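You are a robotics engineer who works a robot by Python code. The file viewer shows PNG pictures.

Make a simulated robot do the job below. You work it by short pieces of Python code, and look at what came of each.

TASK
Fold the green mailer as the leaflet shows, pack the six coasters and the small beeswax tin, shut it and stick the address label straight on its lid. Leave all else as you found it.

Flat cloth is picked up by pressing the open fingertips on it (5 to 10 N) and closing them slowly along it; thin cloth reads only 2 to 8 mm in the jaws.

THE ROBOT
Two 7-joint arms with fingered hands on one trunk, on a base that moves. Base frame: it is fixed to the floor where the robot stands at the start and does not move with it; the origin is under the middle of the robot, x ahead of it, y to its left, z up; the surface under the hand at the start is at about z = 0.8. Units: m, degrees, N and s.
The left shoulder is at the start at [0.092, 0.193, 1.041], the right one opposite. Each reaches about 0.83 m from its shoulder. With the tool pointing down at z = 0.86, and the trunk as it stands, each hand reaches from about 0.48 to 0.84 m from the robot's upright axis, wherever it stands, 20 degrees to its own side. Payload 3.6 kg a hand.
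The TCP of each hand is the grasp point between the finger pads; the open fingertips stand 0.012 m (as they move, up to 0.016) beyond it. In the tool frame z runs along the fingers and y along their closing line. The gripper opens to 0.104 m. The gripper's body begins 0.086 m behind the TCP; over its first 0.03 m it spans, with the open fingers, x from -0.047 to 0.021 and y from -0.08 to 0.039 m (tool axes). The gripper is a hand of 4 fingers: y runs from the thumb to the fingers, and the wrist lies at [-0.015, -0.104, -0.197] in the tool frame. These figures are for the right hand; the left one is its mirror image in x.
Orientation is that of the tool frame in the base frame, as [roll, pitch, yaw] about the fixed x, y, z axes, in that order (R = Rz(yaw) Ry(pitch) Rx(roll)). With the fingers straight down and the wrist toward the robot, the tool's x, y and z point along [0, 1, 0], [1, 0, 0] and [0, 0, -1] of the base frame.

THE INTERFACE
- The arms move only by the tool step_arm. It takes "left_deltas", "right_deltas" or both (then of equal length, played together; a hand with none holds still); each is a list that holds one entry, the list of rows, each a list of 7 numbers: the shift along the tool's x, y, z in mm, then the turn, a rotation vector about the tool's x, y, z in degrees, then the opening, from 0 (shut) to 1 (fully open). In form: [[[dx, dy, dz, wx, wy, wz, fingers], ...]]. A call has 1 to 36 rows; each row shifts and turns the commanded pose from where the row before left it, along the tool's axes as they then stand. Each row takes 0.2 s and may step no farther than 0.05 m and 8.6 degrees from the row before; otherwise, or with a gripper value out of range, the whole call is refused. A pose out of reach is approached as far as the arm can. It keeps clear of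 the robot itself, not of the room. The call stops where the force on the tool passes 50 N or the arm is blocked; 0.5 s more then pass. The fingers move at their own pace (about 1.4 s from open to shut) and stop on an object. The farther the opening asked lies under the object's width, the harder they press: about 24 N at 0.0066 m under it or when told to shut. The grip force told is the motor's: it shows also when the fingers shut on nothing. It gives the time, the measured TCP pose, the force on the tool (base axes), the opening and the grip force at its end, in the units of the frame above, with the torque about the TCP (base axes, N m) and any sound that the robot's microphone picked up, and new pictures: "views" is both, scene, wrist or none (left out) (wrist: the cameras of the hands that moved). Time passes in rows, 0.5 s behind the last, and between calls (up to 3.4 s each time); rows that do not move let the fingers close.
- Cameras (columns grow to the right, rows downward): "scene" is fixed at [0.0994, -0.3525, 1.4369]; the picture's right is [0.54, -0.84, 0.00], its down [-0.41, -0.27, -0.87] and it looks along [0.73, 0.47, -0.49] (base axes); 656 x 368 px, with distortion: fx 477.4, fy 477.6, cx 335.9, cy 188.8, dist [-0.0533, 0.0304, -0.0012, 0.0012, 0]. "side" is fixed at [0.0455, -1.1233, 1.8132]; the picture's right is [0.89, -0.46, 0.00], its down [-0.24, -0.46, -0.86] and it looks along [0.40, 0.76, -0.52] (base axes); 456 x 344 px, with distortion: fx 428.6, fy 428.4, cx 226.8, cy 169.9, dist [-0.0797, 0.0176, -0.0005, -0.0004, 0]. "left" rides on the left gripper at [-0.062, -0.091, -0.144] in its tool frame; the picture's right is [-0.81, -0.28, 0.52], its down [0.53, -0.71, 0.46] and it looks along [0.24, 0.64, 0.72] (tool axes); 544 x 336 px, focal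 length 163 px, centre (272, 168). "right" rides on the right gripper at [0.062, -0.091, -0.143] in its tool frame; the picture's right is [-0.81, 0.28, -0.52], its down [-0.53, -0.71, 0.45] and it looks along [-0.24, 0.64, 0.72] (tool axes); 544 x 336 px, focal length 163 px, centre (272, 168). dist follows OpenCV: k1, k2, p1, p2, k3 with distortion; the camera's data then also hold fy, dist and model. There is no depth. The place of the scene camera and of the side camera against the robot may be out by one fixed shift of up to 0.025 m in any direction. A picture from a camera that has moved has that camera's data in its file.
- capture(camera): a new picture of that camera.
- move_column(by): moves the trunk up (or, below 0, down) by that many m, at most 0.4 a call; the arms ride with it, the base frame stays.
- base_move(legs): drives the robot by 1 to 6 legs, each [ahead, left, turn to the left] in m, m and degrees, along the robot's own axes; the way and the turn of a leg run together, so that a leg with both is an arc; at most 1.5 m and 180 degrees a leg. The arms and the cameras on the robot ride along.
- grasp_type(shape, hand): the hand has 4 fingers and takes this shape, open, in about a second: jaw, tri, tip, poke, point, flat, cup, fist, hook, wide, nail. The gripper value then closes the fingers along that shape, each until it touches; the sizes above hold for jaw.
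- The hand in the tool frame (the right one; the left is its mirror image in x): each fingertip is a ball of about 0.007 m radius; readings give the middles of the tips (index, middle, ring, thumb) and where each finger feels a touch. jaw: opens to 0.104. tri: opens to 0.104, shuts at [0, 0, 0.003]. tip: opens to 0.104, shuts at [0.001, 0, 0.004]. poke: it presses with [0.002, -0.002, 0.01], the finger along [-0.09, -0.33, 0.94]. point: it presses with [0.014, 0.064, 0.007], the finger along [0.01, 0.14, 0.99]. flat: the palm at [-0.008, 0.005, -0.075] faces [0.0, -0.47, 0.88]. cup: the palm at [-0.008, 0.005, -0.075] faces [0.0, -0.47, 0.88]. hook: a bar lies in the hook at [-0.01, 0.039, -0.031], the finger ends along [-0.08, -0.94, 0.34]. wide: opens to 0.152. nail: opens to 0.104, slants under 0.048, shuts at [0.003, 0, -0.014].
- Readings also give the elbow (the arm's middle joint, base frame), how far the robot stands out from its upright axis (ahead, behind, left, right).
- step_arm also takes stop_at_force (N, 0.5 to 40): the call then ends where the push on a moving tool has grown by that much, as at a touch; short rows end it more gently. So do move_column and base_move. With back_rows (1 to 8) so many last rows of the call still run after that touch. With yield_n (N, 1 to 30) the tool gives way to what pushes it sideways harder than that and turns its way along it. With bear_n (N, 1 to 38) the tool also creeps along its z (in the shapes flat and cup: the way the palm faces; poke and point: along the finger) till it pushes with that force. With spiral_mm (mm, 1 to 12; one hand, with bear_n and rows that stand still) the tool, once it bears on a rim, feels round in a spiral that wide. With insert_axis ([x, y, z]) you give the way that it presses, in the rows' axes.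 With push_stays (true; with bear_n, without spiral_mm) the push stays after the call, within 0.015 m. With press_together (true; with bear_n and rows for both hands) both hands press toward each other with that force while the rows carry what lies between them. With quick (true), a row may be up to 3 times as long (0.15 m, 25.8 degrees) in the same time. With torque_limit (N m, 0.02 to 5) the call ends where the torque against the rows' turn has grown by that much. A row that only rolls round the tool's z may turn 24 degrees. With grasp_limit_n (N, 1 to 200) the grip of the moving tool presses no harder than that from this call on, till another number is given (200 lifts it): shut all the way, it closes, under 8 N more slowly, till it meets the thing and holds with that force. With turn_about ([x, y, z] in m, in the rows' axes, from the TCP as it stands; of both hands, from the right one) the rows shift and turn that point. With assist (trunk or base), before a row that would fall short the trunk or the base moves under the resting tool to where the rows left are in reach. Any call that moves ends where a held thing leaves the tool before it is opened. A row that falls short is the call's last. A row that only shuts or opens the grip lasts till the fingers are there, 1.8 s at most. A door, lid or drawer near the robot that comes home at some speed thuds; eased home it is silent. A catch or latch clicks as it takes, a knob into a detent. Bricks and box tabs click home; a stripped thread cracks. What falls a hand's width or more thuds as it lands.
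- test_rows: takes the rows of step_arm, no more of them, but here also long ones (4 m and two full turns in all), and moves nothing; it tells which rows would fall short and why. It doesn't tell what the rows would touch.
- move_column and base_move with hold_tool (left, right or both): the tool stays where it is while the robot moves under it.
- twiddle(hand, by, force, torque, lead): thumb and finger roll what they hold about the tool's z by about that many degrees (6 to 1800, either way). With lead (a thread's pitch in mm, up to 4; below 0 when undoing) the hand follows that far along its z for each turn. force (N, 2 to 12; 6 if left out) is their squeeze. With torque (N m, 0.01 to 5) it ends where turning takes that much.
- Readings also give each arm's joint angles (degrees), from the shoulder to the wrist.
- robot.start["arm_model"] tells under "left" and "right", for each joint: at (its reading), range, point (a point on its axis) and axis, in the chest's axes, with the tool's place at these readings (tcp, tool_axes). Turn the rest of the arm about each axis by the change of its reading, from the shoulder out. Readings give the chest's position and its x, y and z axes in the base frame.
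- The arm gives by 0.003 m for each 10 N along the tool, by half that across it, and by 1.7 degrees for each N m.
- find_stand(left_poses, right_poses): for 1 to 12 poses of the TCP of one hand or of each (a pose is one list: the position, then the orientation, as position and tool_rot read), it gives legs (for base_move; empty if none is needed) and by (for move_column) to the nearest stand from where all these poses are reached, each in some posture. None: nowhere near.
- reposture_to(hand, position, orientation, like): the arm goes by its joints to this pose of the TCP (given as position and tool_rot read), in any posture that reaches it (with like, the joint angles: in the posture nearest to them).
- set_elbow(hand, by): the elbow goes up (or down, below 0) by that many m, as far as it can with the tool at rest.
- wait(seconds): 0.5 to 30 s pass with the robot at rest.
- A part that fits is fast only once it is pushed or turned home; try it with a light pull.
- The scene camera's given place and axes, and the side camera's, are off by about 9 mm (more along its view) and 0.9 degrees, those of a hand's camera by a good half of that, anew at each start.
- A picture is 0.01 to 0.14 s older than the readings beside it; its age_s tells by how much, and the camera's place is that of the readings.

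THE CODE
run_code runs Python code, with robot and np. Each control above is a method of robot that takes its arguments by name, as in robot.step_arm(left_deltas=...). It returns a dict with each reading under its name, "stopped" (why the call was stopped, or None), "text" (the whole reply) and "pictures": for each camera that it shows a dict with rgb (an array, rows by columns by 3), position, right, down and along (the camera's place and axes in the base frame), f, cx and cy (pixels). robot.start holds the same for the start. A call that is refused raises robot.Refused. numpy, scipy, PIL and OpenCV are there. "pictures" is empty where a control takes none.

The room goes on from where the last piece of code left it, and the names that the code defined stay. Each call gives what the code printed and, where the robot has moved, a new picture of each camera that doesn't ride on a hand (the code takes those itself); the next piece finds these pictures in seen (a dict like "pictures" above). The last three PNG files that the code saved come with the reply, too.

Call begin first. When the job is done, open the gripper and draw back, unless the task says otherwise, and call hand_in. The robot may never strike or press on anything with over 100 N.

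Request:
begin()

```text
The code runs in /workdir/runs/start0.
time: 0.0
left_position: [0.4775, 0.3466, 0.9284]
left_tool_rot: [-179.9, -0.1, 90.1]
left_wrist_force: [1.1, 0.7, -0.1]
left_ft_torque: [0.01, 0.03, 0.0]
left_gripper_width: 0.1037
left_finger_force: 0.1
left_shape: jaw
left_fingertips: [[-0.0057, 0.0577, 0.003], [0.0108, 0.0591, 0.0039], [0.028, 0.0597, -0.0004], [-0.0004, -0.0594, 0.0021]]
left_joint angles: [66.6, 57.3, 6.5, 122.8, 61.5, -106.3, 24.9]
left_elbow: [0.2017, 0.4592, 0.9124]
right_position: [0.586, -0.0436, 0.9268]
right_tool_rot: [179.9, 0.0, 90.0]
right_wrist_force: [0.1, 0.5, 0.7]
right_ft_torque: [0.0, 0.0, -0.02]
right_gripper_width: 0.1036
right_finger_force: 0.1
right_shape: jaw
right_fingertips: [[0.0059, 0.0581, 0.0026], [-0.0104, 0.0587, 0.0039], [-0.0279, 0.0588, 0.0006], [-0.0001, -0.0589, 0.0024]]
right_joint angles: [99.1, 11.9, -38.2, 102.9, 27.6, -115.0, 44.6]
right_elbow: [0.3801, -0.2379, 0.922]
trunk travel left (down, up): [-0.269, 0.267]
robot x, y, heading: [0.0004, 0.0018, 0.2]
stands out: [0.662, 0.289, 0.534, 0.306]
chest position: [0.0759, 0.0002, 1.052]
chest axes: [[0.8111, 0.0, -0.5849], [0.0, 1.0, 0.0], [0.5849, 0.0, 0.8111]]
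at 0 s; pictures: scene, side
```

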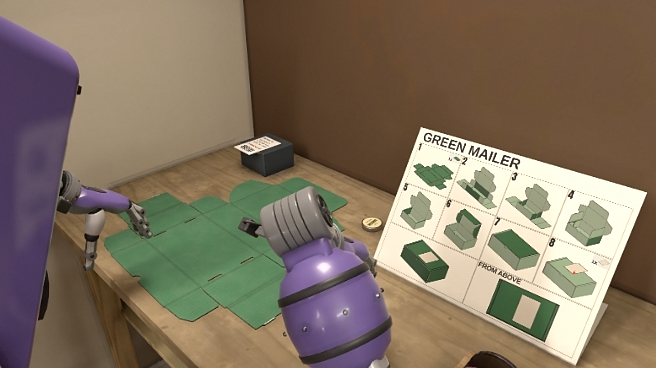

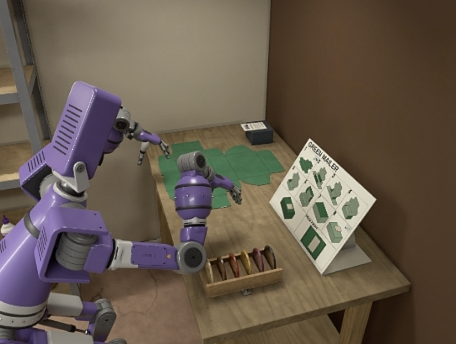

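```python
from PIL import Image
import cv2, os, json
print(os.getcwd(), os.listdir('.'))
print(robot.start.keys())
print(robot.start['arm_model'])
P={}
for c in ['scene','left','right','side']:
    r=robot.capture(camera=c)
    P[c]=r['pictures'][c]
    print(c,{k:v for k,v in P[c].items() if k!='rgb'})
def save(name,rgb,scale=1,box=None):
    im=Image.fromarray(np.asarray(rgb).astype(np.uint8))
    if box is not None: im=im.crop(box)
    if scale!=1: im=im.resize((int(im.width*scale),int(im.height*scale)),Image.BICUBIC)
    im.save(name)
save('l.png',P['left']['rgb'],2)
save('r.png',P['right']['rgb'],2)
save('leaf.png',P['scene']['rgb'],5,(370,115,656,368))
```

```text
/workdir/runs/start0 ['now.json', '.link', '.new', '.mark', '.shown', 'printed.txt', 'pics']
dict_keys(['stopped', 'text', 'time', 'left_position', 'left_tool_rot', 'left_wrist_force', 'left_ft_torque', 'left_gripper_width', 'left_finger_force', 'left_shape', 'left_fingertips', 'left_joint angles', 'left_elbow', 'right_position', 'right_tool_rot', 'right_wrist_force', 'right_ft_torque', 'right_gripper_width', 'right_finger_force', 'right_shape', 'right_fingertips', 'right_joint angles', 'right_elbow', 'trunk travel left (down, up)', 'robot x, y, heading', 'stands out', 'chest position', 'chest axes', 'pictures', 'arm_model'])
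{'left': {'at': [66.57, 57.29, 6.49, 122.81, 61.46, -106.27, 24.92], 'range': [[-66.0, 170.0], [-23.0, 147.0], [-147.0, 147.0], [2.0, 144.0], [-164.0, 164.0], [-115.0, 115.0], [-172.0, 172.0]], 'point': [[0.02, 0.1246, 0.0], [0.02, 0.1926, 0.0], [0.0664, 0.2714, -0.0201], [0.1837, 0.4569, -0.0394], [0.1998, 0.4412, 0.0547], [0.1978, 0.362, 0.2338], [0.2504, 0.362, 0.2175]], 'axis': [[0.0, -1.0, 0.0], [0.3976, 0.0, 0.9175], [-0.4958, -0.8414, 0.2149], [0.8121, -0.5369, -0.2287], [0.01, 0.4045, -0.9145], [-0.1247, -0.9069, -0.4025], [-0.9552, 0.0, 0.2959]], 'slides': [False, False, False, False, False, False, False], 'tcp': [0.3979, 0.347, 0.1348], 'tool_axes': [[0.0, 1.0, 0.0], [0.8112, 0.0001, 0.5848], [0.5848, 0.0, -0.8112]]}, 'right': {'at': [99.13, 11.92, -38.24, 102.88, 27.55, -115.0, 44.58], 'range': [[-66.0, 170.0], [-23.0, 147.0], [-147.0, 147.0], [2.0, 144.0], [-164.0, 164.0], [-115.0, 115.0], [-172.0, 172.0]], 'point': [[0.02, -0.1246, 0.0], [0.02, -0.1926, 0.0], [0.1104, -0.212, 0.0145], [0.3215, -0.2394, 0.0716], [0.3292, -0.1827, 0.1495], [0.2874, -0.0581, 0.2947], [0.3399, -0.0581, 0.2785]], 'axis': [[0.0, -1.0, 0.0], [0.1587, 0.0, -0.9873], [0.966, -0.2066, 0.1552], [-0.2584, -0.7685, 0.5854], [-0.2137, 0.6364, 0.7411], [0.2067, -0.712, 0.671], [0.9556, -0.0002, -0.2946]], 'slides': [False, False, False, False, False, False, False], 'tcp': [0.4876, -0.0431, 0.196], 'tool_axes': [[0.0001, 1.0, -0.0003], [0.8104, 0.0001, 0.5859], [0.5859, -0.0003, -0.8104]]}}
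scene {'position': array([ 0.0994, -0.3525,  1.4369]), 'right': array([ 0.5444, -0.8388,  0.    ]), 'down': array([-0.4138, -0.2686, -0.8698]), 'along': array([ 0.7296,  0.4735, -0.4933]), 'f': 477.4, 'cx': 335.9, 'cy': 188.8, 'fy': 477.6, 'dist': array([-0.0533,  0.0304, -0.0012,  0.0012,  0.    ]), 'model': 'radial', 'age_s': 0.069}
left {'position': array([0.3848, 0.2845, 1.0737]), 'right': array([-0.2759, -0.8105, -0.5167]), 'down': array([-0.7141,  0.5326, -0.4543]), 'along': array([ 0.6433,  0.2436, -0.7258]), 'f': 163.1, 'cx': 272.0, 'cy': 168.0, 'age_s': 0.026}
right {'position': array([0.4945, 0.0199, 1.069 ]), 'right': array([ 0.2743, -0.8106,  0.5173]), 'down': array([-0.7129, -0.5325, -0.4564]), 'along': array([ 0.6455, -0.2436, -0.7239]), 'f': 163.1, 'cx': 272.0, 'cy': 168.0, 'age_s': 0.046}
side {'position': array([ 0.0455, -1.1233,  1.8132]), 'right': array([ 0.8858, -0.464 ,  0.    ]), 'down': array([-0.2405, -0.4591, -0.8552]), 'along': array([ 0.3968,  0.7576, -0.5183]), 'f': 428.6, 'cx': 226.8, 'cy': 169.9, 'fy': 428.4, 'dist': array([-0.0797,  0.0176, -0.0005, -0.0004,  0.    ]), 'model': 'radial', 'age_s': 0.062}
at 0 s; pictures: l.png, r.png, leaf.png
```

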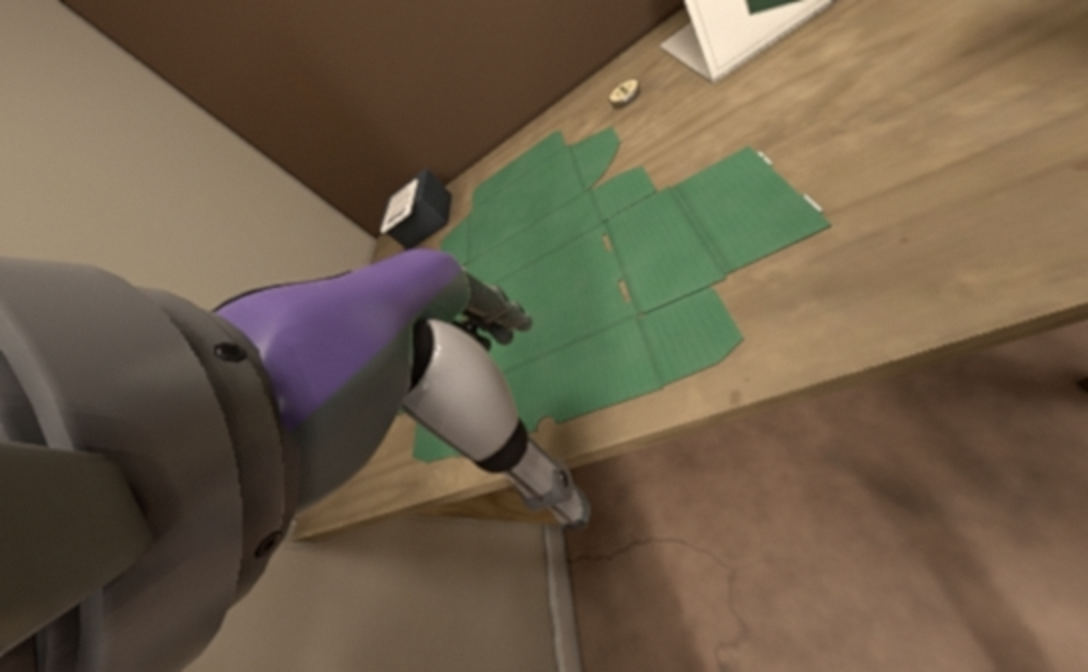

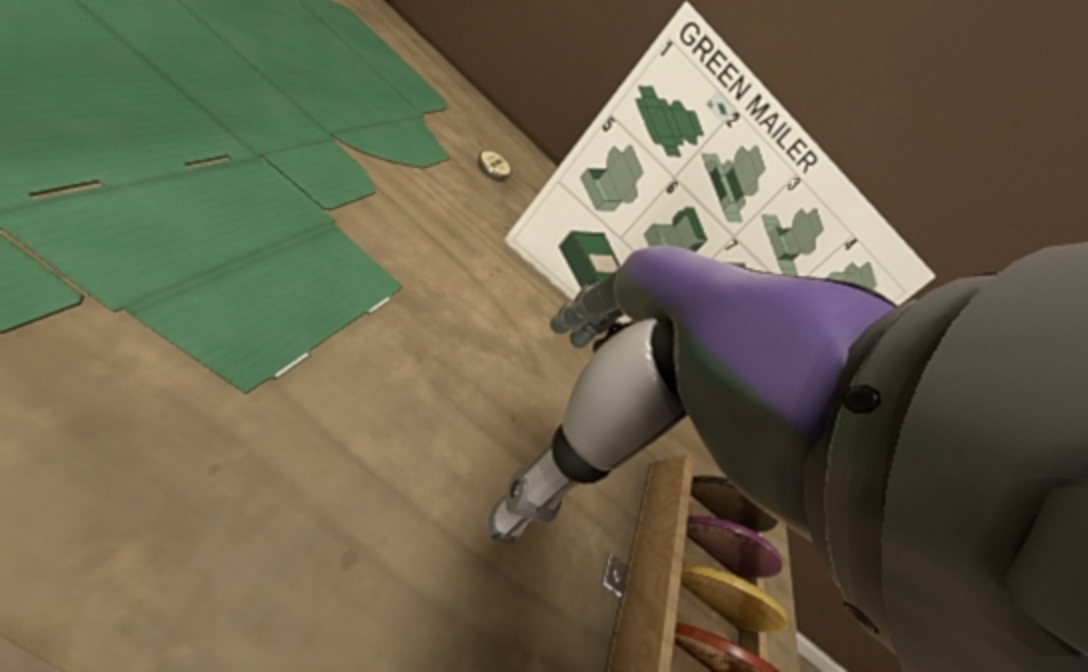

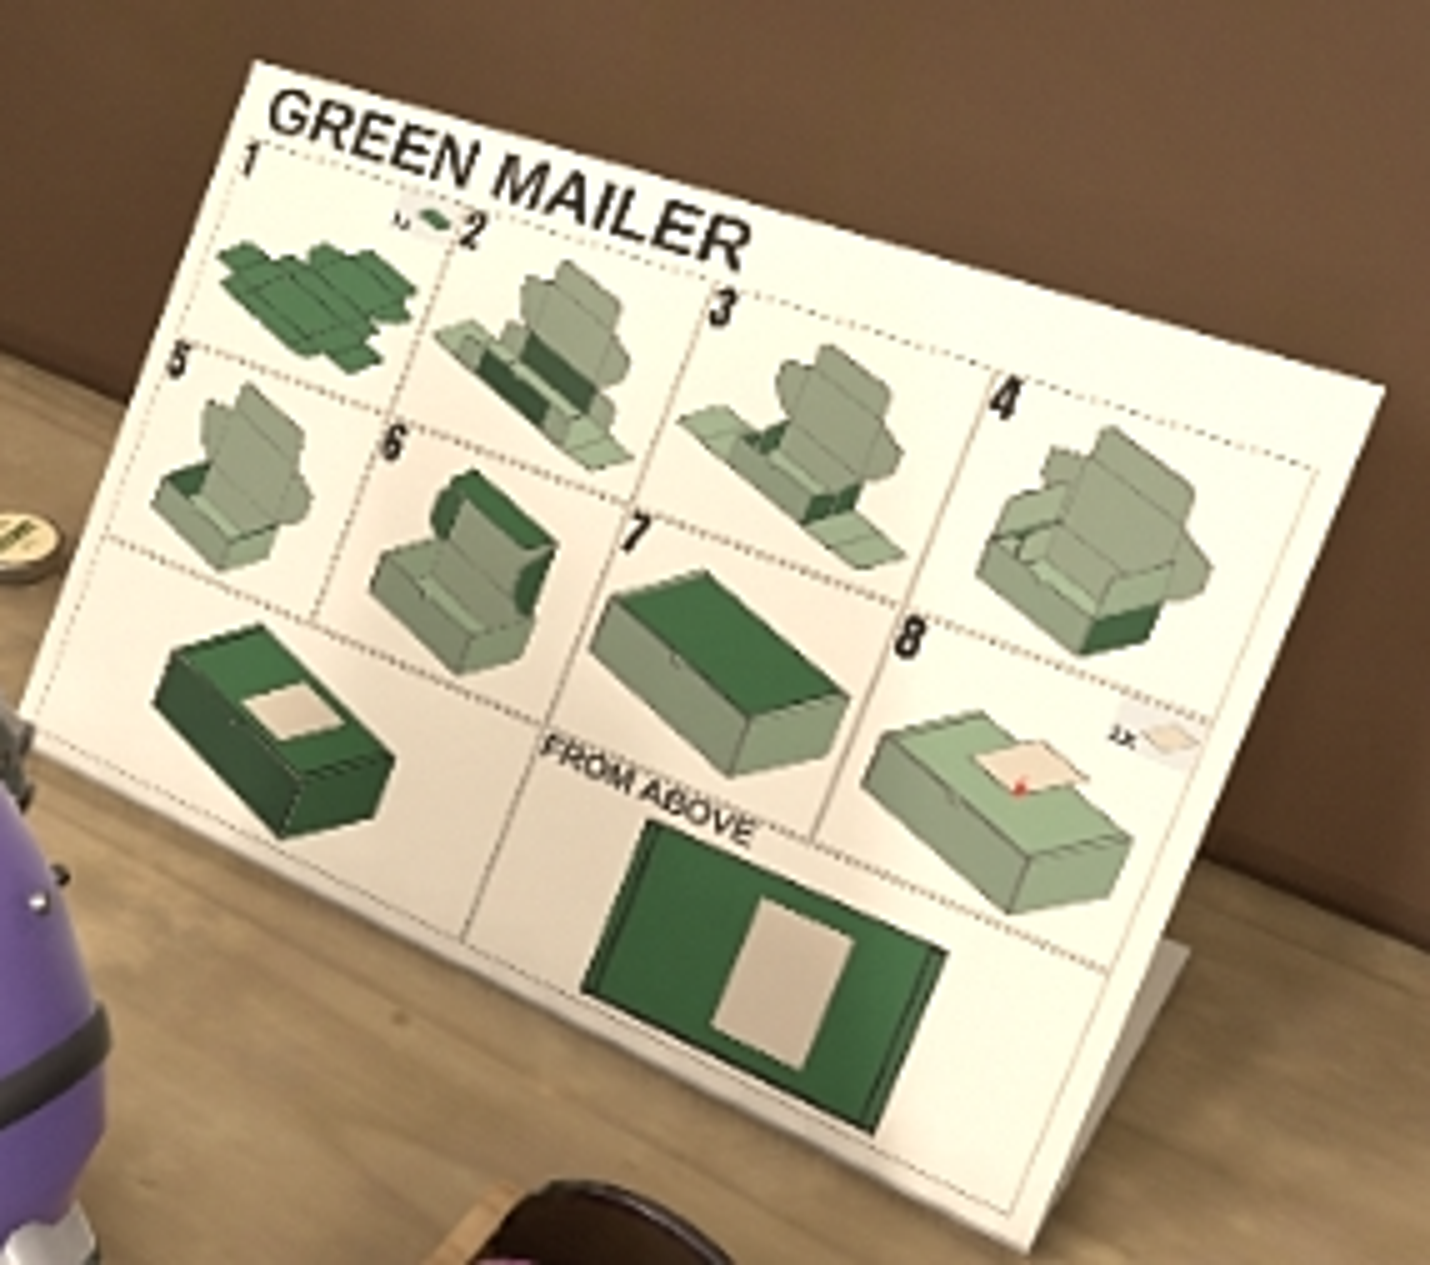

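```python
import time
from scipy.spatial.transform import Rotation as Rot
np.set_printoptions(precision=4,suppress=True,linewidth=160)
def proj(cam,X):
    X=np.asarray(X,float); d=X-np.asarray(cam['position'])
    x=d@cam['right']; y=d@cam['down']; z=d@cam['along']
    z=np.where(z<1e-4,1e-4,z)
    u=x/z; v=y/z
    if 'dist' in cam:
        k1,k2,p1,p2,k3=cam['dist']; r2=u*u+v*v
        g=1+k1*r2+k2*r2*r2+k3*r2**3
        u,v=u*g+2*p1*u*v+p2*(r2+2*u*u), v*g+p1*(r2+2*v*v)+2*p2*u*v
    return np.stack([cam['f']*u+cam['cx'],cam.get('fy',cam['f'])*v+cam['cy']],-1)
def ray(cam,px):
    px=np.asarray(px,float)
    u=(px[0]-cam['cx'])/cam['f']; v=(px[1]-cam['cy'])/cam.get('fy',cam['f'])
    if 'dist' in cam:
        K=np.array([[cam['f'],0,cam['cx']],[0,cam['fy'],cam['cy']],[0,0,1]])
        u,v=cv2.undistortPoints(px.reshape(1,1,2),K,np.asarray(cam['dist'],float)).ravel()
    d=u*np.asarray(cam['right'])+v*np.asarray(cam['down'])+np.asarray(cam['along'])
    return d/np.linalg.norm(d)
def onz(cam,px,z):
    d=ray(cam,px); o=np.asarray(cam['position']); return o+d*(z-o[2])/d[2]
def tri(obs):
    A=np.zeros((3,3)); b=np.zeros(3)
    for cam,px in obs:
        d=ray(cam,px); M=np.eye(3)-np.outer(d,d); A+=M; b+=M@np.asarray(cam['position'])
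    X=np.linalg.solve(A,b)
    return X,[float(np.linalg.norm(proj(c,X)-p).round(2)) for c,p in obs]
def topview(cam,z,xr,yr,res=0.001,grid=0.05,name=None):
    xs=np.arange(xr[1],xr[0],-res); ys=np.arange(yr[1],yr[0],-res)
    X,Y=np.meshgrid(xs,ys,indexing='ij')
    uv=proj(cam,np.stack([X,Y,np.full_like(X,z)],-1)).astype(np.float32)
    im=cv2.remap(np.asarray(cam['rgb']).astype(np.uint8),uv[...,0],uv[...,1],cv2.INTER_CUBIC)
    if grid:
        for x in np.arange(np.ceil(xr[0]/grid)*grid,xr[1],grid):
            r=int(round((xr[1]-x)/res)); cv2.line(im,(0,r),(12,r),(255,255,0),1); cv2.putText(im,'%.2f'%x,(14,r+4),0,0.4,(255,255,0),1)
            for y in np.arange(np.ceil(yr[0]/grid)*grid,yr[1],grid):
                c=int(round((yr[1]-y)/res)); cv2.drawMarker(im,(c,r),(255,255,0),0,5,1)
        for y in np.arange(np.ceil(yr[0]/grid)*grid,yr[1],grid):
            c=int(round((yr[1]-y)/res)); cv2.putText(im,'%.2f'%y,(c-14,12),0,0.4,(255,255,0),1)
    if name: Image.fromarray(im).save(name)
    return im
for c,n in (('scene','a'),('left','b'),('right','c')):
    topview(P[c],0.8,(0.35,1.1),(-0.2,0.75),name=n+'.png')
```

```text
at 0 s; pictures: a.png, b.png, c.png
```

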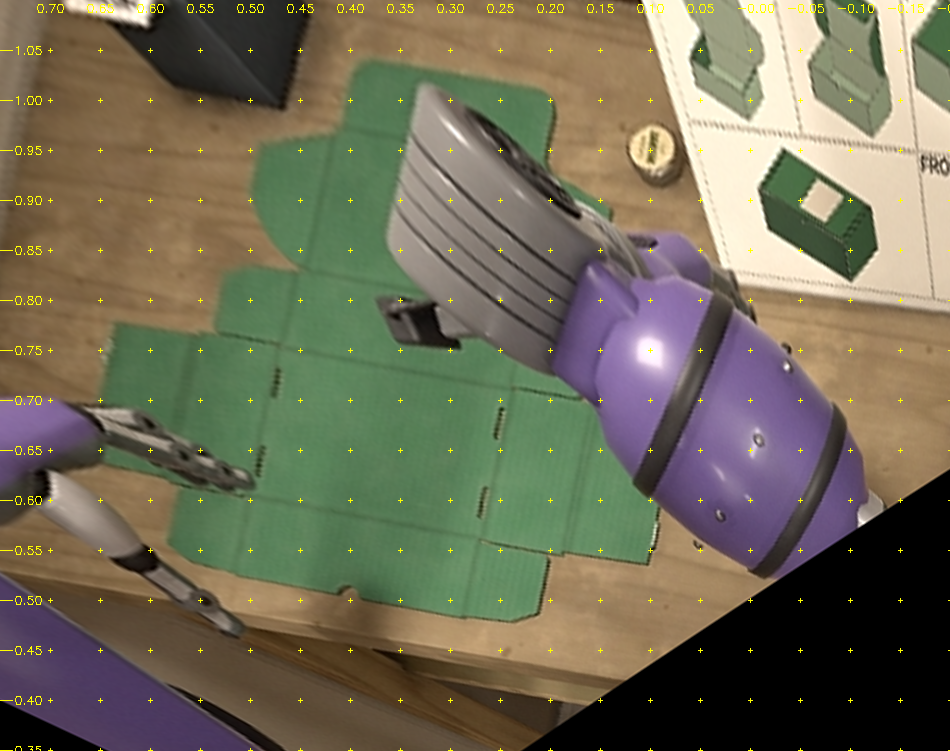

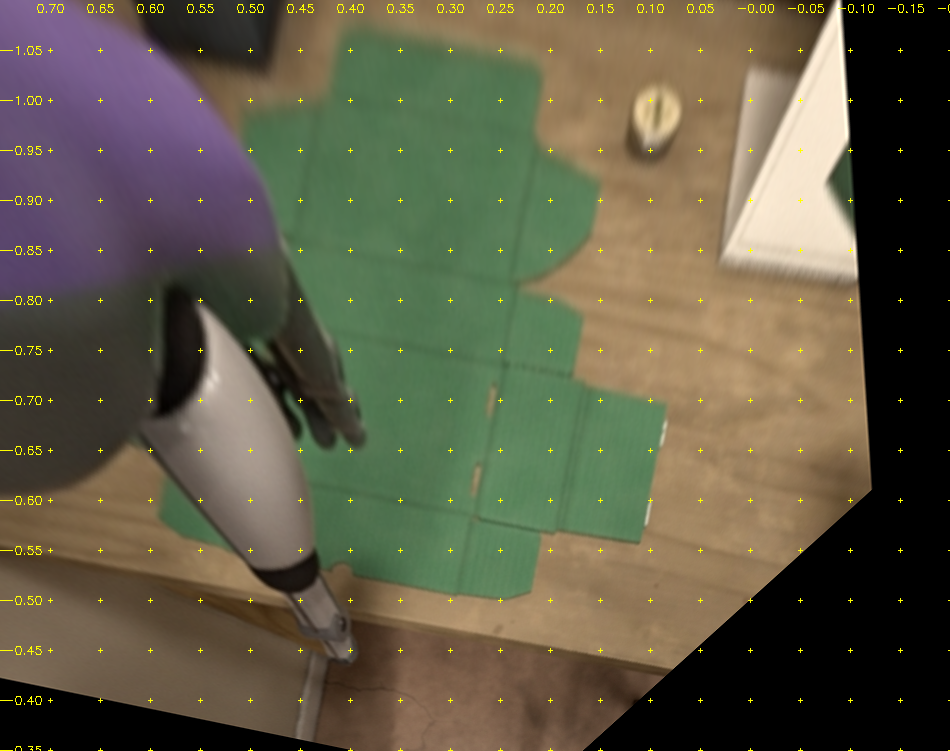

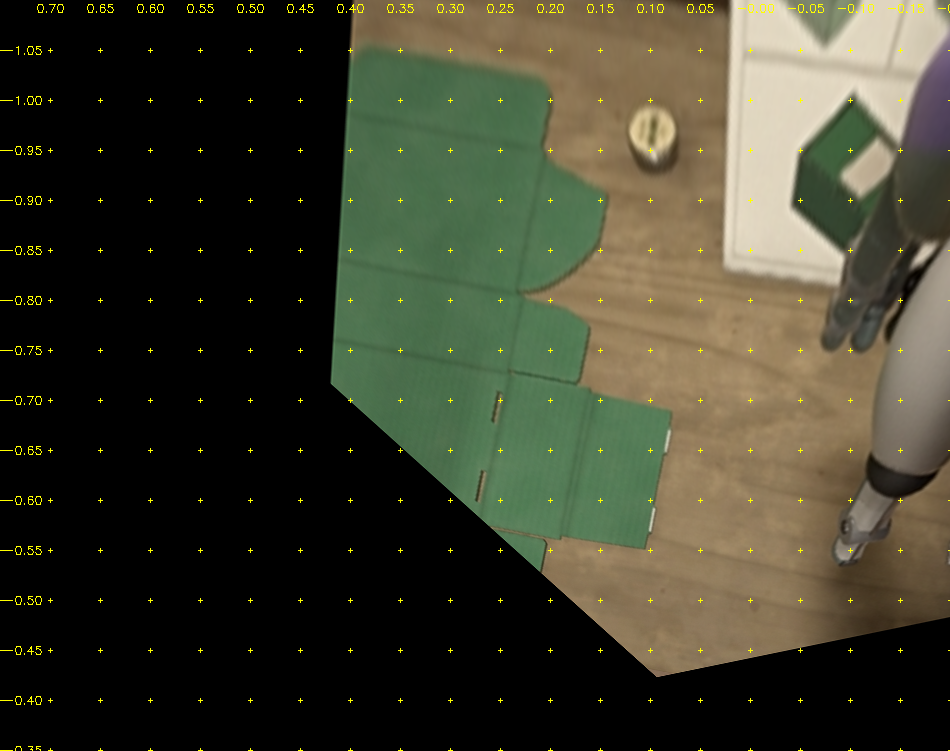

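```python
S=dict(robot.start)
LOG=[]
def upd(r):
    global S
    for k,v in r.items():
        if k not in('pictures',): S[k]=v
    return r
def Rm(e): return Rot.from_euler('xyz',e,degrees=True).as_matrix()
def Eu(R): return Rot.from_matrix(R).as_euler('xyz',degrees=True)
def Rv(ax,deg):
    ax=np.asarray(ax,float); return Rot.from_rotvec(ax/np.linalg.norm(ax)*np.radians(deg)).as_matrix()
def pose(h): return np.array(S[h+'_position'],float),Rm(S[h+'_tool_rot'])
GR={'left':1.0,'right':1.0}
def interp(p0,R0,p1,R1,v=0.03,w=6,n=None):
    rv=Rot.from_matrix(R0.T@R1).as_rotvec()
    if n is None: n=max(1,int(np.ceil(max(np.linalg.norm(p1-p0)/v,np.degrees(np.linalg.norm(rv))/w)-1e-9)))
    return [(p0+(p1-p0)*i/n,R0@Rot.from_rotvec(rv*i/n).as_matrix()) for i in range(1,n+1)]
def torows(p,R,path,g):
    rows=[]
    for i,q in enumerate(path):
        d=R.T@(q[0]-p)*1000; w=np.degrees(Rot.from_matrix(R.T@q[1]).as_rotvec())
        gg=q[2] if len(q)>2 else g
        rows.append([float(x) for x in (*d,*w,gg)]); p,R=q[0],q[1]
    return rows
def st(h=None):
    for hh in ([h] if h else ['left','right']):
        print(' ',hh[0].upper(),'p',np.array(S[hh+'_position']),'rot',S[hh+'_tool_rot'],'F',S[hh+'_wrist_force'],'T',S[hh+'_ft_torque'],'w',S[hh+'_gripper_width'],'gf',S[hh+'_finger_force'])
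def extra(r):
    known=set(robot.start.keys())
    e={k:v for k,v in r.items() if k not in known}
    if r.get('stopped'): print('  STOPPED:',r['stopped'])
    if e: print('  extra:',e)
def play(L=None,Rr=None,start=None,**kw):
    paths={k:v for k,v in (('left',L),('right',Rr)) if v is not None}
    n=max(len(v) for v in paths.values())
    rows={}
    for h,pa in paths.items():
        pa=list(pa)+[pa[-1]]*(n-len(pa))
        p,R=(start or {}).get(h) or pose(h)
        rows[h]=torows(p,R,pa,GR[h])
    r=None
    for i in range(0,n,36):
        r=upd(robot.step_arm(**{h+'_deltas':[rows[h][i:i+36]] for h in rows},**kw))
        for h in rows: GR[h]=rows[h][i:i+36][-1][6]
        extra(r)
        if r['stopped']: break
    return r
def go(h,p=None,R=None,g=None,v=0.03,w=6,d=None,**kw):
    p0,R0=pose(h)
    p=p0.copy() if p is None else np.asarray(p,float)
    if d is not None: p=p+np.asarray(d,float)
    R=R0 if R is None else R
    if g is not None: GR[h]=g
    pa=interp(p0,R0,p,R,v,w)
    return play(**{('L' if h=='left' else 'Rr'):pa},**kw)
def test(h,poses):
    p,R=pose(h)
    r=robot.test_rows(**{h+'_deltas':[torows(p,R,poses,GR[h])]})
    return r['text']
SHOTS=[]
def cap(c,name=None,scale=2):
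    r=robot.capture(camera=c); cam=dict(r['pictures'][c]); cam['name']=c
    if c in('left','right'): cam['tool']=pose(c)
    SHOTS.append(cam)
    if name: save(name,cam['rgb'],scale)
    return cam
RD=Rm([180,0,90])
r=robot.capture(camera='left'); print(r['text']); print(r.keys())
pl,Rl=pose('left'); pr,Rr_=pose('right')
print(test('left',[(pl+[0.0,0,0.1],Rl)]))
print(test('right',[(pr+[-0.08,-0.15,0.1],Rr_)]))
```

```text
taken
dict_keys(['stopped', 'text', 'taken', 'pictures'])
every row is in reach
left fingertips at the last pose, as now bent (base frame): [[0.535, 0.341, 1.026], [0.536, 0.358, 1.025], [0.537, 0.375, 1.029], [0.418, 0.347, 1.027]]
every row is in reach
right fingertips at the last pose, as now bent (base frame): [[0.564, -0.187, 1.024], [0.565, -0.204, 1.023], [0.565, -0.221, 1.027], [0.447, -0.193, 1.024]]
at 0 s; pictures: scene, side
```

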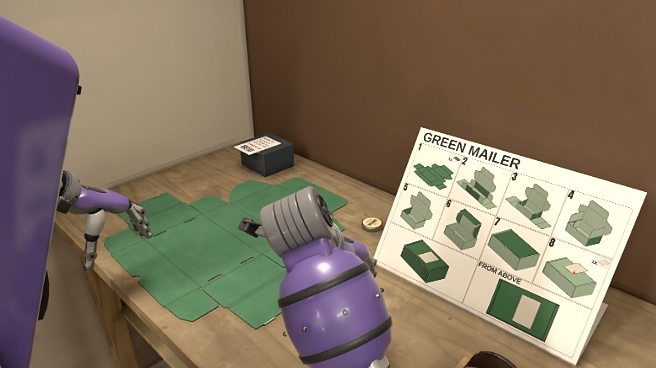

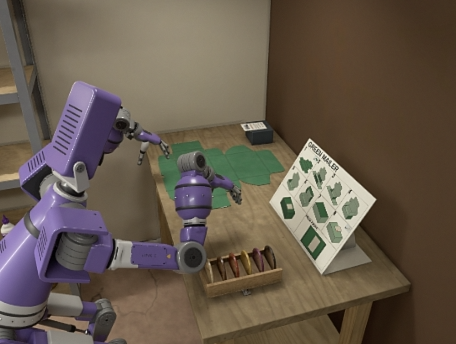

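```python
for c in ('left','right'): cap(c)
r=play(L=interp(pl,Rl,pl+[0.0,0,0.1],Rl),Rr=interp(pr,Rr_,pr+[-0.08,-0.15,0.12],Rr_))
print(r['text'])
a=cap('left','l.png'); b=cap('right','r.png'); c=cap('scene'); save('s.png',c['rgb'],3,(60,120,420,350))
```

```text
extra: {"left joints allow a turn about the tool's z of": [100.0, -60.0], "right joints allow a turn about the tool's z of": [70.0, -140.0]}
time: 2.0
left_position: [0.4772, 0.3476, 1.0297]
left_tool_rot: [-179.9, -0.1, 90.1]
left_wrist_force: [-0.6, 1.2, -0.1]
left_ft_torque: [-0.02, 0.01, -0.01]
left_gripper_width: 0.1037
left_finger_force: 0.1
left_shape: jaw
left_fingertips: [[-0.0057, 0.0577, 0.003], [0.0108, 0.0591, 0.0039], [0.028, 0.0597, -0.0004], [-0.0004, -0.0594, 0.0021]]
left_joint angles: [99.8, 67.3, -17.6, 113.8, 75.4, -107.9, 30.2]
left_elbow: [0.2215, 0.4771, 1.0077]
right_position: [0.507, -0.1936, 1.0476]
right_tool_rot: [179.9, 0.0, 90.0]
right_wrist_force: [-0.1, -0.3, 0.3]
right_ft_torque: [0.0, 0.02, 0.0]
right_gripper_width: 0.1037
right_finger_force: 0.0
right_shape: jaw
right_fingertips: [[0.0059, 0.0581, 0.0026], [-0.0104, 0.0587, 0.0039], [-0.0279, 0.0588, 0.0006], [-0.0001, -0.0589, 0.0024]]
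right_joint angles: [128.1, 50.2, -50.7, 115.4, 74.6, -108.7, 55.1]
right_elbow: [0.3111, -0.4176, 1.0674]
left joints allow a turn about the tool's z of: [100.0, -60.0]
right joints allow a turn about the tool's z of: [70.0, -140.0]
trunk travel left (down, up): [-0.269, 0.267]
robot x, y, heading: [0.0004, 0.0018, 0.2]
stands out: [0.582, 0.289, 0.553, 0.494]
chest position: [0.0763, 0.0003, 1.0516]
chest axes: [[0.8108, 0.0, -0.5854], [0.0, 1.0, -0.0001], [0.5854, 0.0001, 0.8108]]
at 2 s; pictures: scene, side, l.png, r.png, s.png
```

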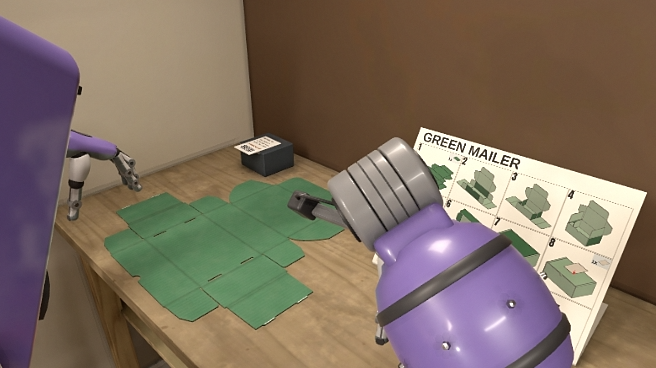

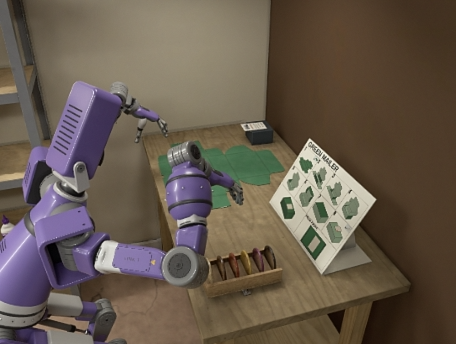

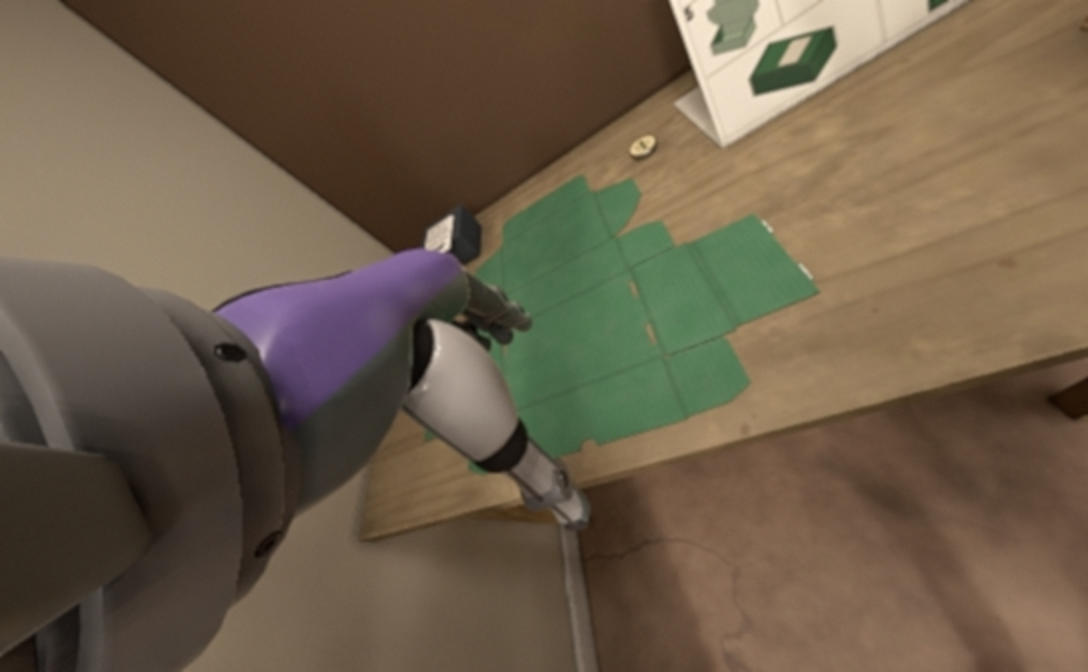

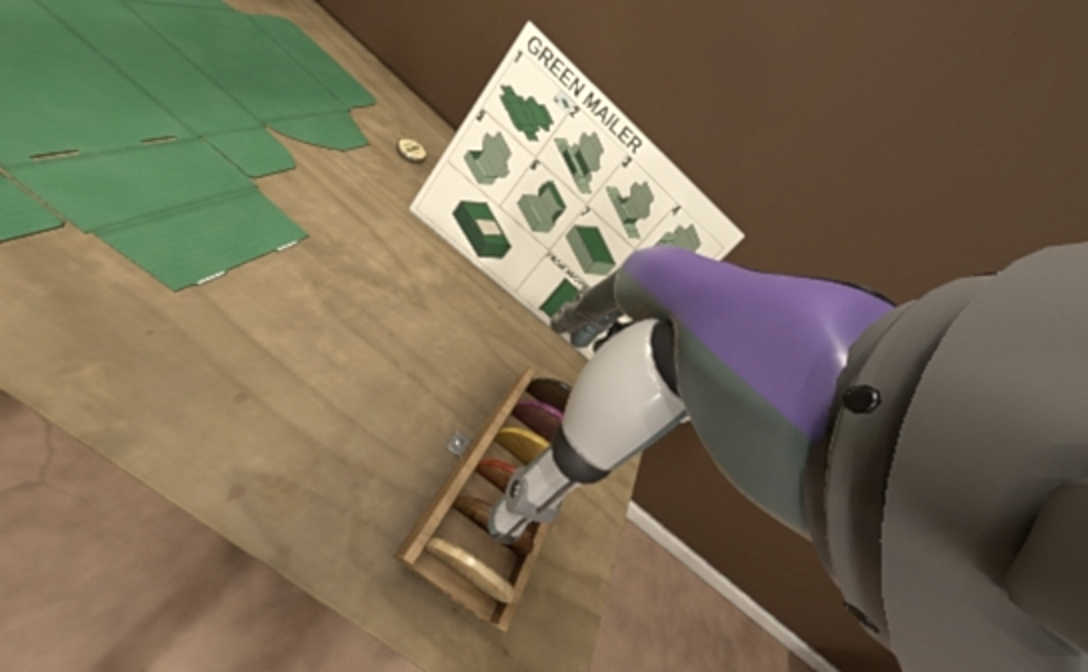

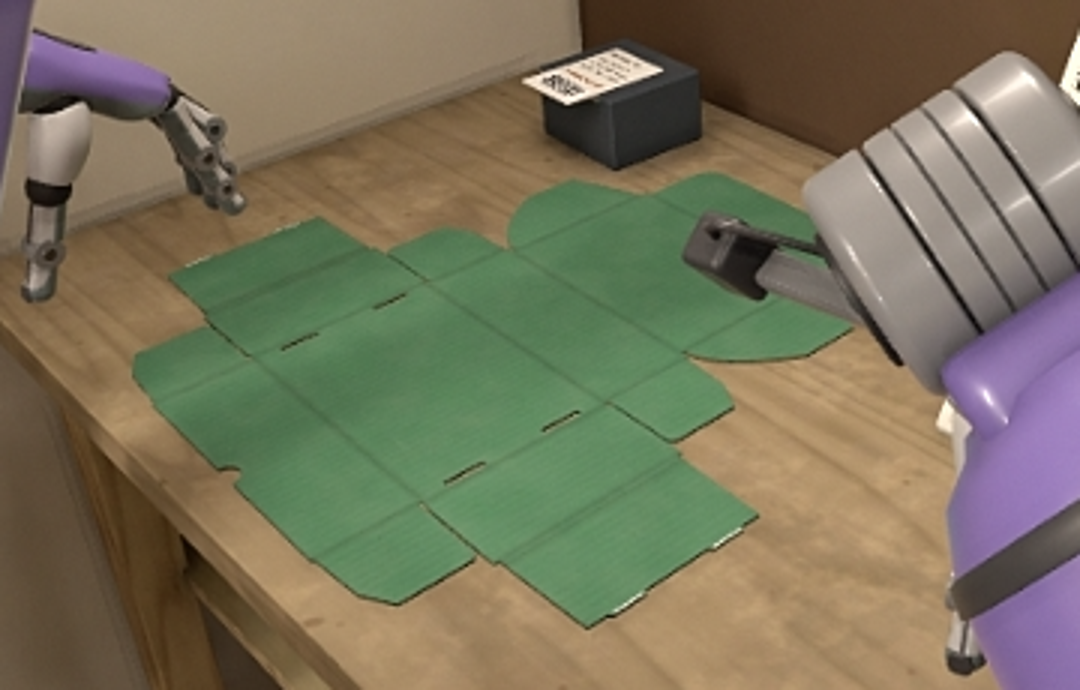

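```python
from scipy.optimize import least_squares
AM=robot.start['arm_model']
def chest(): return np.array(S['chest position']),np.array(S['chest axes']).T
def fk(h,q,ch=None,pts=False):
    m=AM[h]; cp,cR=ch or chest()
    R=np.eye(3); t=np.zeros(3); out=[]
    for i in range(7):
        a=np.array(m['axis'][i]); pt=np.array(m['point'][i])
        out.append(cp+cR@(R@pt+t))
        Ri=Rot.from_rotvec(a/np.linalg.norm(a)*np.radians(q[i]-m['at'][i])).as_matrix()
        t=R@(pt-Ri@pt)+t; R=R@Ri
    p=cp+cR@(R@np.array(m['tcp'])+t); Rt=cR@R@np.array(m['tool_axes']).T
    return (p,Rt,np.array(out)) if pts else (p,Rt)
for h in ('left','right'):
    p,R,o=fk(h,S[h+'_joint angles'],pts=True); print(p,Eu(R),pose(h)[0]); print(o)
r=upd(robot.move_column(by=0.12)); print(r['text'])
```

```text
[0.4776 0.3476 1.0283] [-179.9581    0.0082   89.9667] [0.4772 0.3476 1.0297]
[[0.0925 0.1249 1.0399]
 [0.0925 0.1929 1.0399]
 [0.125  0.2793 1.024 ]
 [0.2202 0.4773 1.0083]
 [0.2809 0.4564 1.0808]
 [0.3733 0.3627 1.2257]
 [0.4064 0.3626 1.1817]]
[ 0.5061 -0.1928  1.0462] [-179.9989    0.0104   90.0073] [ 0.507  -0.1936  1.0476]
[[ 0.0925 -0.1243  1.0399]
 [ 0.0925 -0.1923  1.0399]
 [ 0.1523 -0.2642  1.0423]
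 [ 0.3087 -0.4176  1.0669]
 [ 0.3547 -0.36    1.1295]
 [ 0.4017 -0.2078  1.2435]
 [ 0.4348 -0.2078  1.1996]]
time: 4.1
left_position: [0.4786, 0.3472, 1.149]
left_tool_rot: [180.0, 0.0, 90.1]
left_wrist_force: [-0.3, 0.0, -0.2]
left_ft_torque: [-0.01, -0.01, 0.0]
left_gripper_width: 0.1037
left_finger_force: 0.1
left_shape: jaw
left_fingertips: [[-0.0057, 0.0577, 0.003], [0.0108, 0.0591, 0.0039], [0.028, 0.0597, -0.0004], [-0.0004, -0.0594, 0.0021]]
left_joint angles: [95.6, 61.6, -17.5, 109.6, 70.5, -111.2, 27.5]
left_elbow: [0.2288, 0.4632, 1.1193]
right_position: [0.5063, -0.193, 1.1658]
right_tool_rot: [179.8, 0.2, 90.0]
right_wrist_force: [-0.2, -1.2, -0.4]
right_ft_torque: [-0.01, 0.02, -0.01]
right_gripper_width: 0.1037
right_finger_force: 0.0
right_shape: jaw
right_fingertips: [[0.0059, 0.0581, 0.0026], [-0.0104, 0.0587, 0.0039], [-0.0279, 0.0588, 0.0006], [-0.0001, -0.0589, 0.0024]]
right_joint angles: [114.9, 43.1, -40.8, 110.8, 66.8, -115.2, 49.3]
right_elbow: [0.3148, -0.3935, 1.1573]
trunk travel left (down, up): [-0.389, 0.147]
robot x, y, heading: [0.0004, 0.0018, 0.2]
stands out: [0.582, 0.262, 0.539, 0.47]
chest position: [0.0558, 0.0006, 1.1634]
chest axes: [[0.8725, 0.0, -0.4886], [0.0, 1.0, 0.0], [0.4886, 0.0, 0.8725]]
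at 4 s; pictures: scene, side
```

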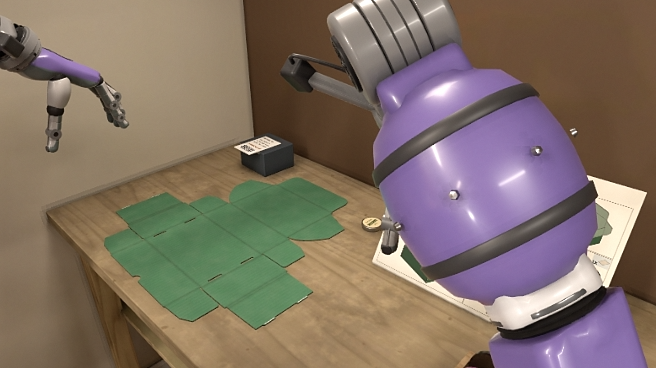

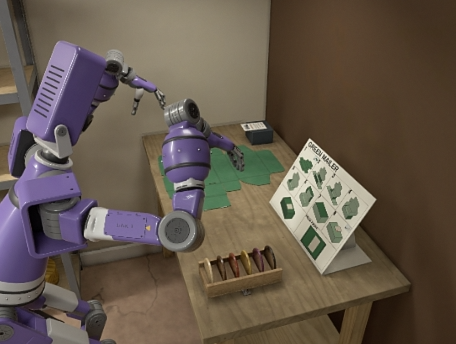

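```python
def capavg(c,n=4,name=None,scale=2):
    cams=[cap(c) for i in range(n)]
    for i in range(n-1): SHOTS.pop()
    cam=SHOTS[-1]; cam['rgb']=np.mean([np.asarray(k['rgb'],float) for k in cams],0).round().astype(np.uint8)
    if name: save(name,cam['rgb'],scale)
    return cam
SC0=capavg('scene',6); SD0=capavg('side',4)
cap('left'); cap('right')
pl,Rl=pose('left')
R1=Rv([0,0,1],55)@Rl
print(test('left',[(pl+[-0.05,0.03,0],R1)]))
go('left',pl+[-0.05,0.03,0],R1)
a=cap('left','l.png')
save('side.png',SD0['rgb'],3)
topview(SC0,0.8,(0.35,1.2),(-0.05,0.95),name='a.png')
st()
```

```text
every row is in reach
left fingertips at the last pose, as now bent (base frame): [[0.466, 0.421, 1.146], [0.452, 0.432, 1.145], [0.439, 0.442, 1.149], [0.394, 0.329, 1.147]]
  extra: {"left joints allow a turn about the tool's z of": [170.0, 0.0]}
  L p [0.4274 0.3774 1.149 ] rot [179.9, 0.2, 145.0] F [0.7, -0.2, 0.4] T [0.02, -0.03, 0.01] w 0.1037 gf 0.1
  R p [ 0.5052 -0.1929  1.1667] rot [179.8, 0.1, 90.1] F [-0.4, 0.1, -0.6] T [0.02, 0.0, -0.02] w 0.1037 gf 0.2
at 7 s; pictures: scene, side, l.png, side.png, a.png
```

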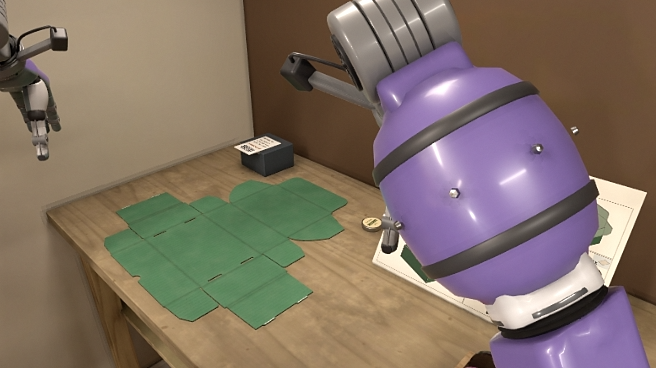

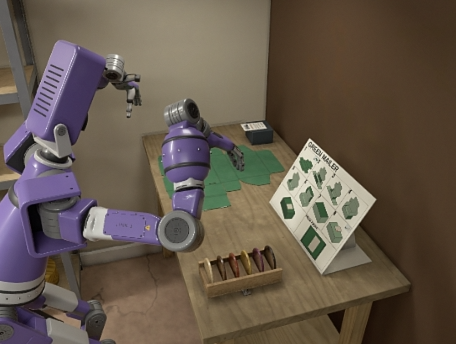

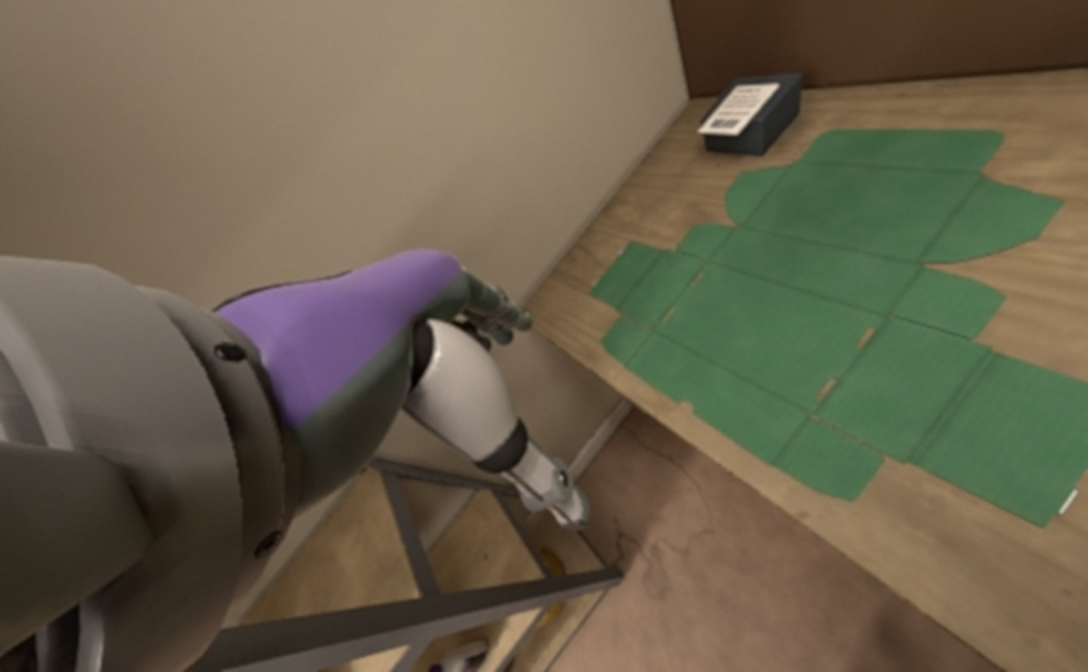

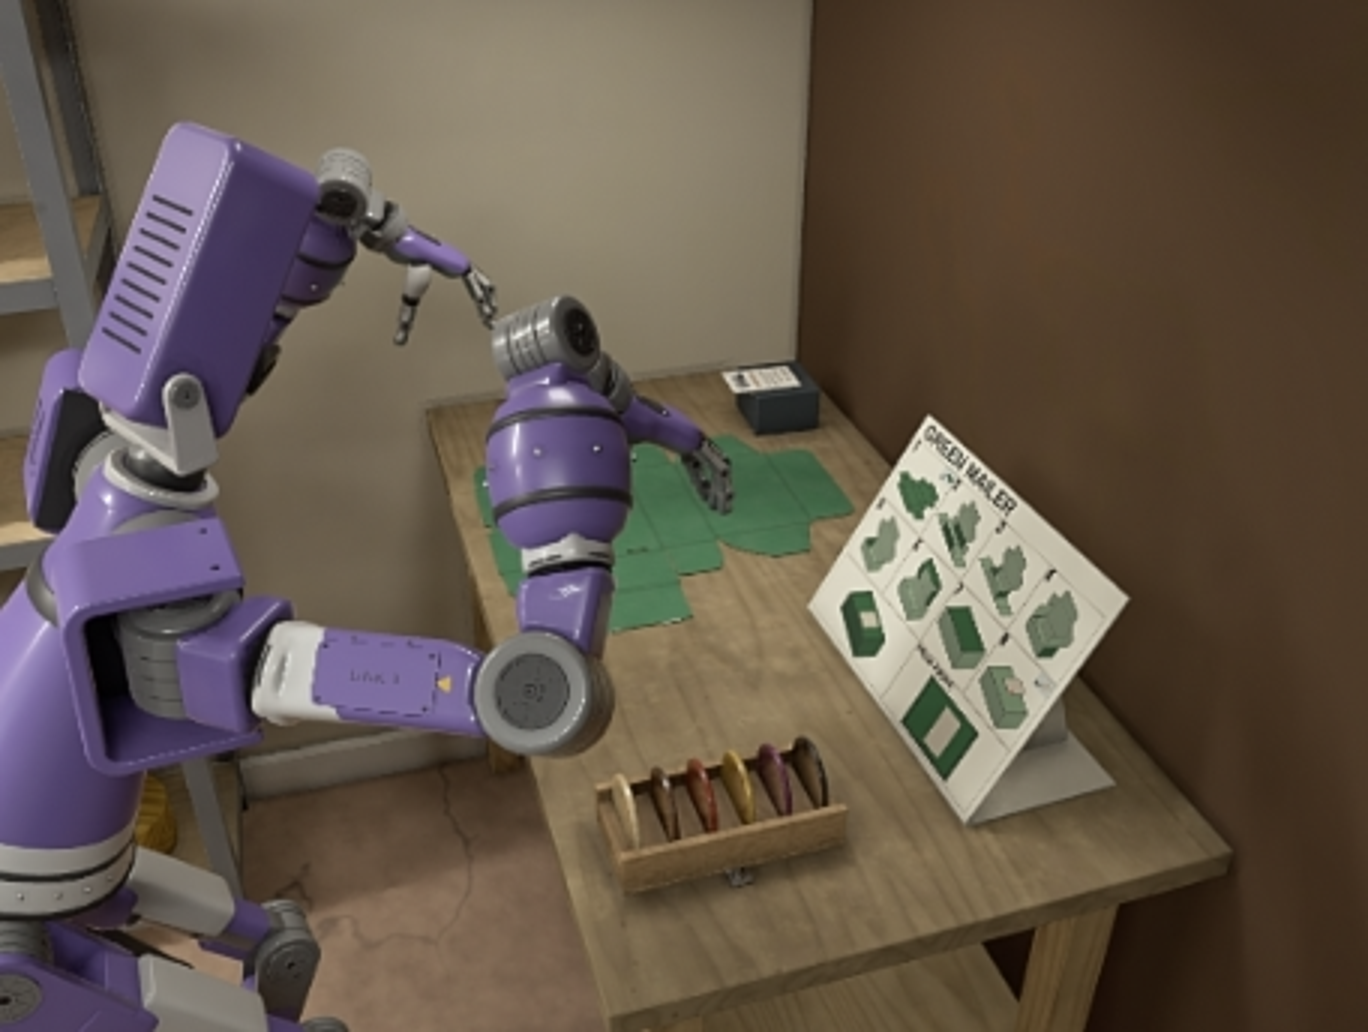

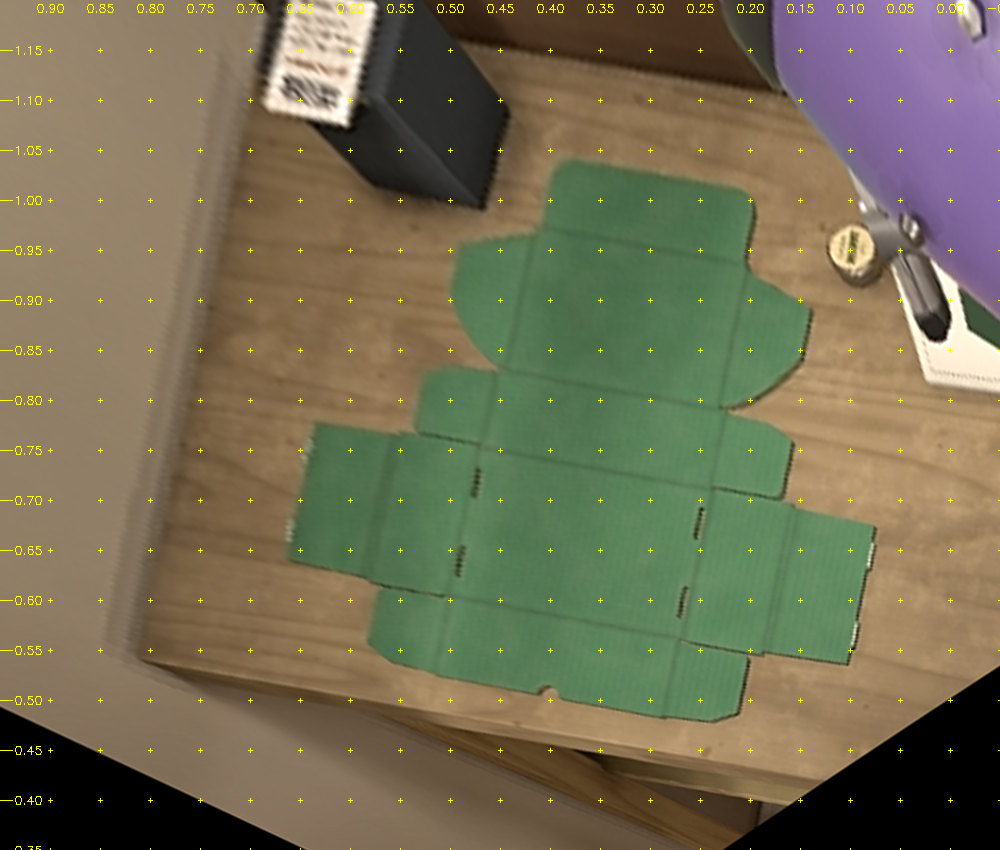

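```python
TH=-10.0
RT=Rv([0,0,1],TH)
def toT(p): return np.asarray(p)@RT
def frT(p): return RT@np.asarray(p,float)
a=[s for s in SHOTS if s['name']=='left'][-1]
for n,px,z in (('shelf front foot',(620,575),0),('floor wall',(630,408),0),('floor wall2',(575,478),0),('table corner far',(690,98),0.8),('table corner near',(520,305),.8),('table edge',(965,672),0.8),('table back',(1088,66),0.8)):
    p=onz(a,np.array(px)/2,z); print(n,p,toT(p))
for n,px,z in (('near right corner',(610,1010),0.8),('far right',(1232,855),0.8),('leaf L',(808,607),.8),('leaf R',(968,822),.8),('rack',(626,890),0.8),('rack2',(845,850),0.8),('corner',(428,408),0.8),('wall floor',(245,800),0)):
    p=onz(SD0,np.array(px)/3,z); print(n,p,toT(p))
for n,p in (('box c',[0.665,0.365,0.8]),('tin',[0.945,0.097,0.8]),('block',[1.0,0.47,.8]),('robot',[0,0,0])): print(n,toT(p))
```

```text
shelf front foot [0.0678 0.5973 0.    ] [-0.0369  0.6     0.    ]
floor wall [0.588  0.8388 0.    ] [0.4334 0.9281 0.    ]
floor wall2 [0.2308 0.9058 0.    ] [0.07   0.9321 0.    ]
table corner far [1.237  0.7186 0.8   ] [1.0934 0.9225 0.8   ]
table corner near [0.5904 0.8406 0.8   ] [0.4355 0.9304 0.8   ]
table edge [0.4159 0.1307 0.8   ] [0.3869 0.201  0.8   ]
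table back [1.1337 0.1648 0.8   ] [1.0879 0.3591 0.8   ]
near right corner [ 0.345 -0.41   0.8  ] [ 0.411  -0.3439  0.8   ]
far right [ 1.0128 -0.5471  0.8   ] [ 1.0924 -0.3629  0.8   ]
leaf L [0.8562 0.0524 0.8   ] [0.8341 0.2003 0.8   ]
leaf R [ 0.7939 -0.3715  0.8   ] [ 0.8464 -0.228   0.8   ]
rack [ 0.422  -0.2841  0.8   ] [ 0.465  -0.2065  0.8   ]
rack2 [ 0.6521 -0.3424  0.8   ] [ 0.7017 -0.224   0.8   ]
corner [0.5886 0.8684 0.8   ] [0.4289 0.9574 0.8   ]
wall floor [0.1417 0.9376 0.    ] [-0.0232  0.948   0.    ]
box c [0.5915 0.4749 0.8   ]
tin [0.9138 0.2596 0.8   ]
block [0.9032 0.6365 0.8   ]
robot [0. 0. 0.]
at 7 s; pictures: none, as the robot has not moved
```

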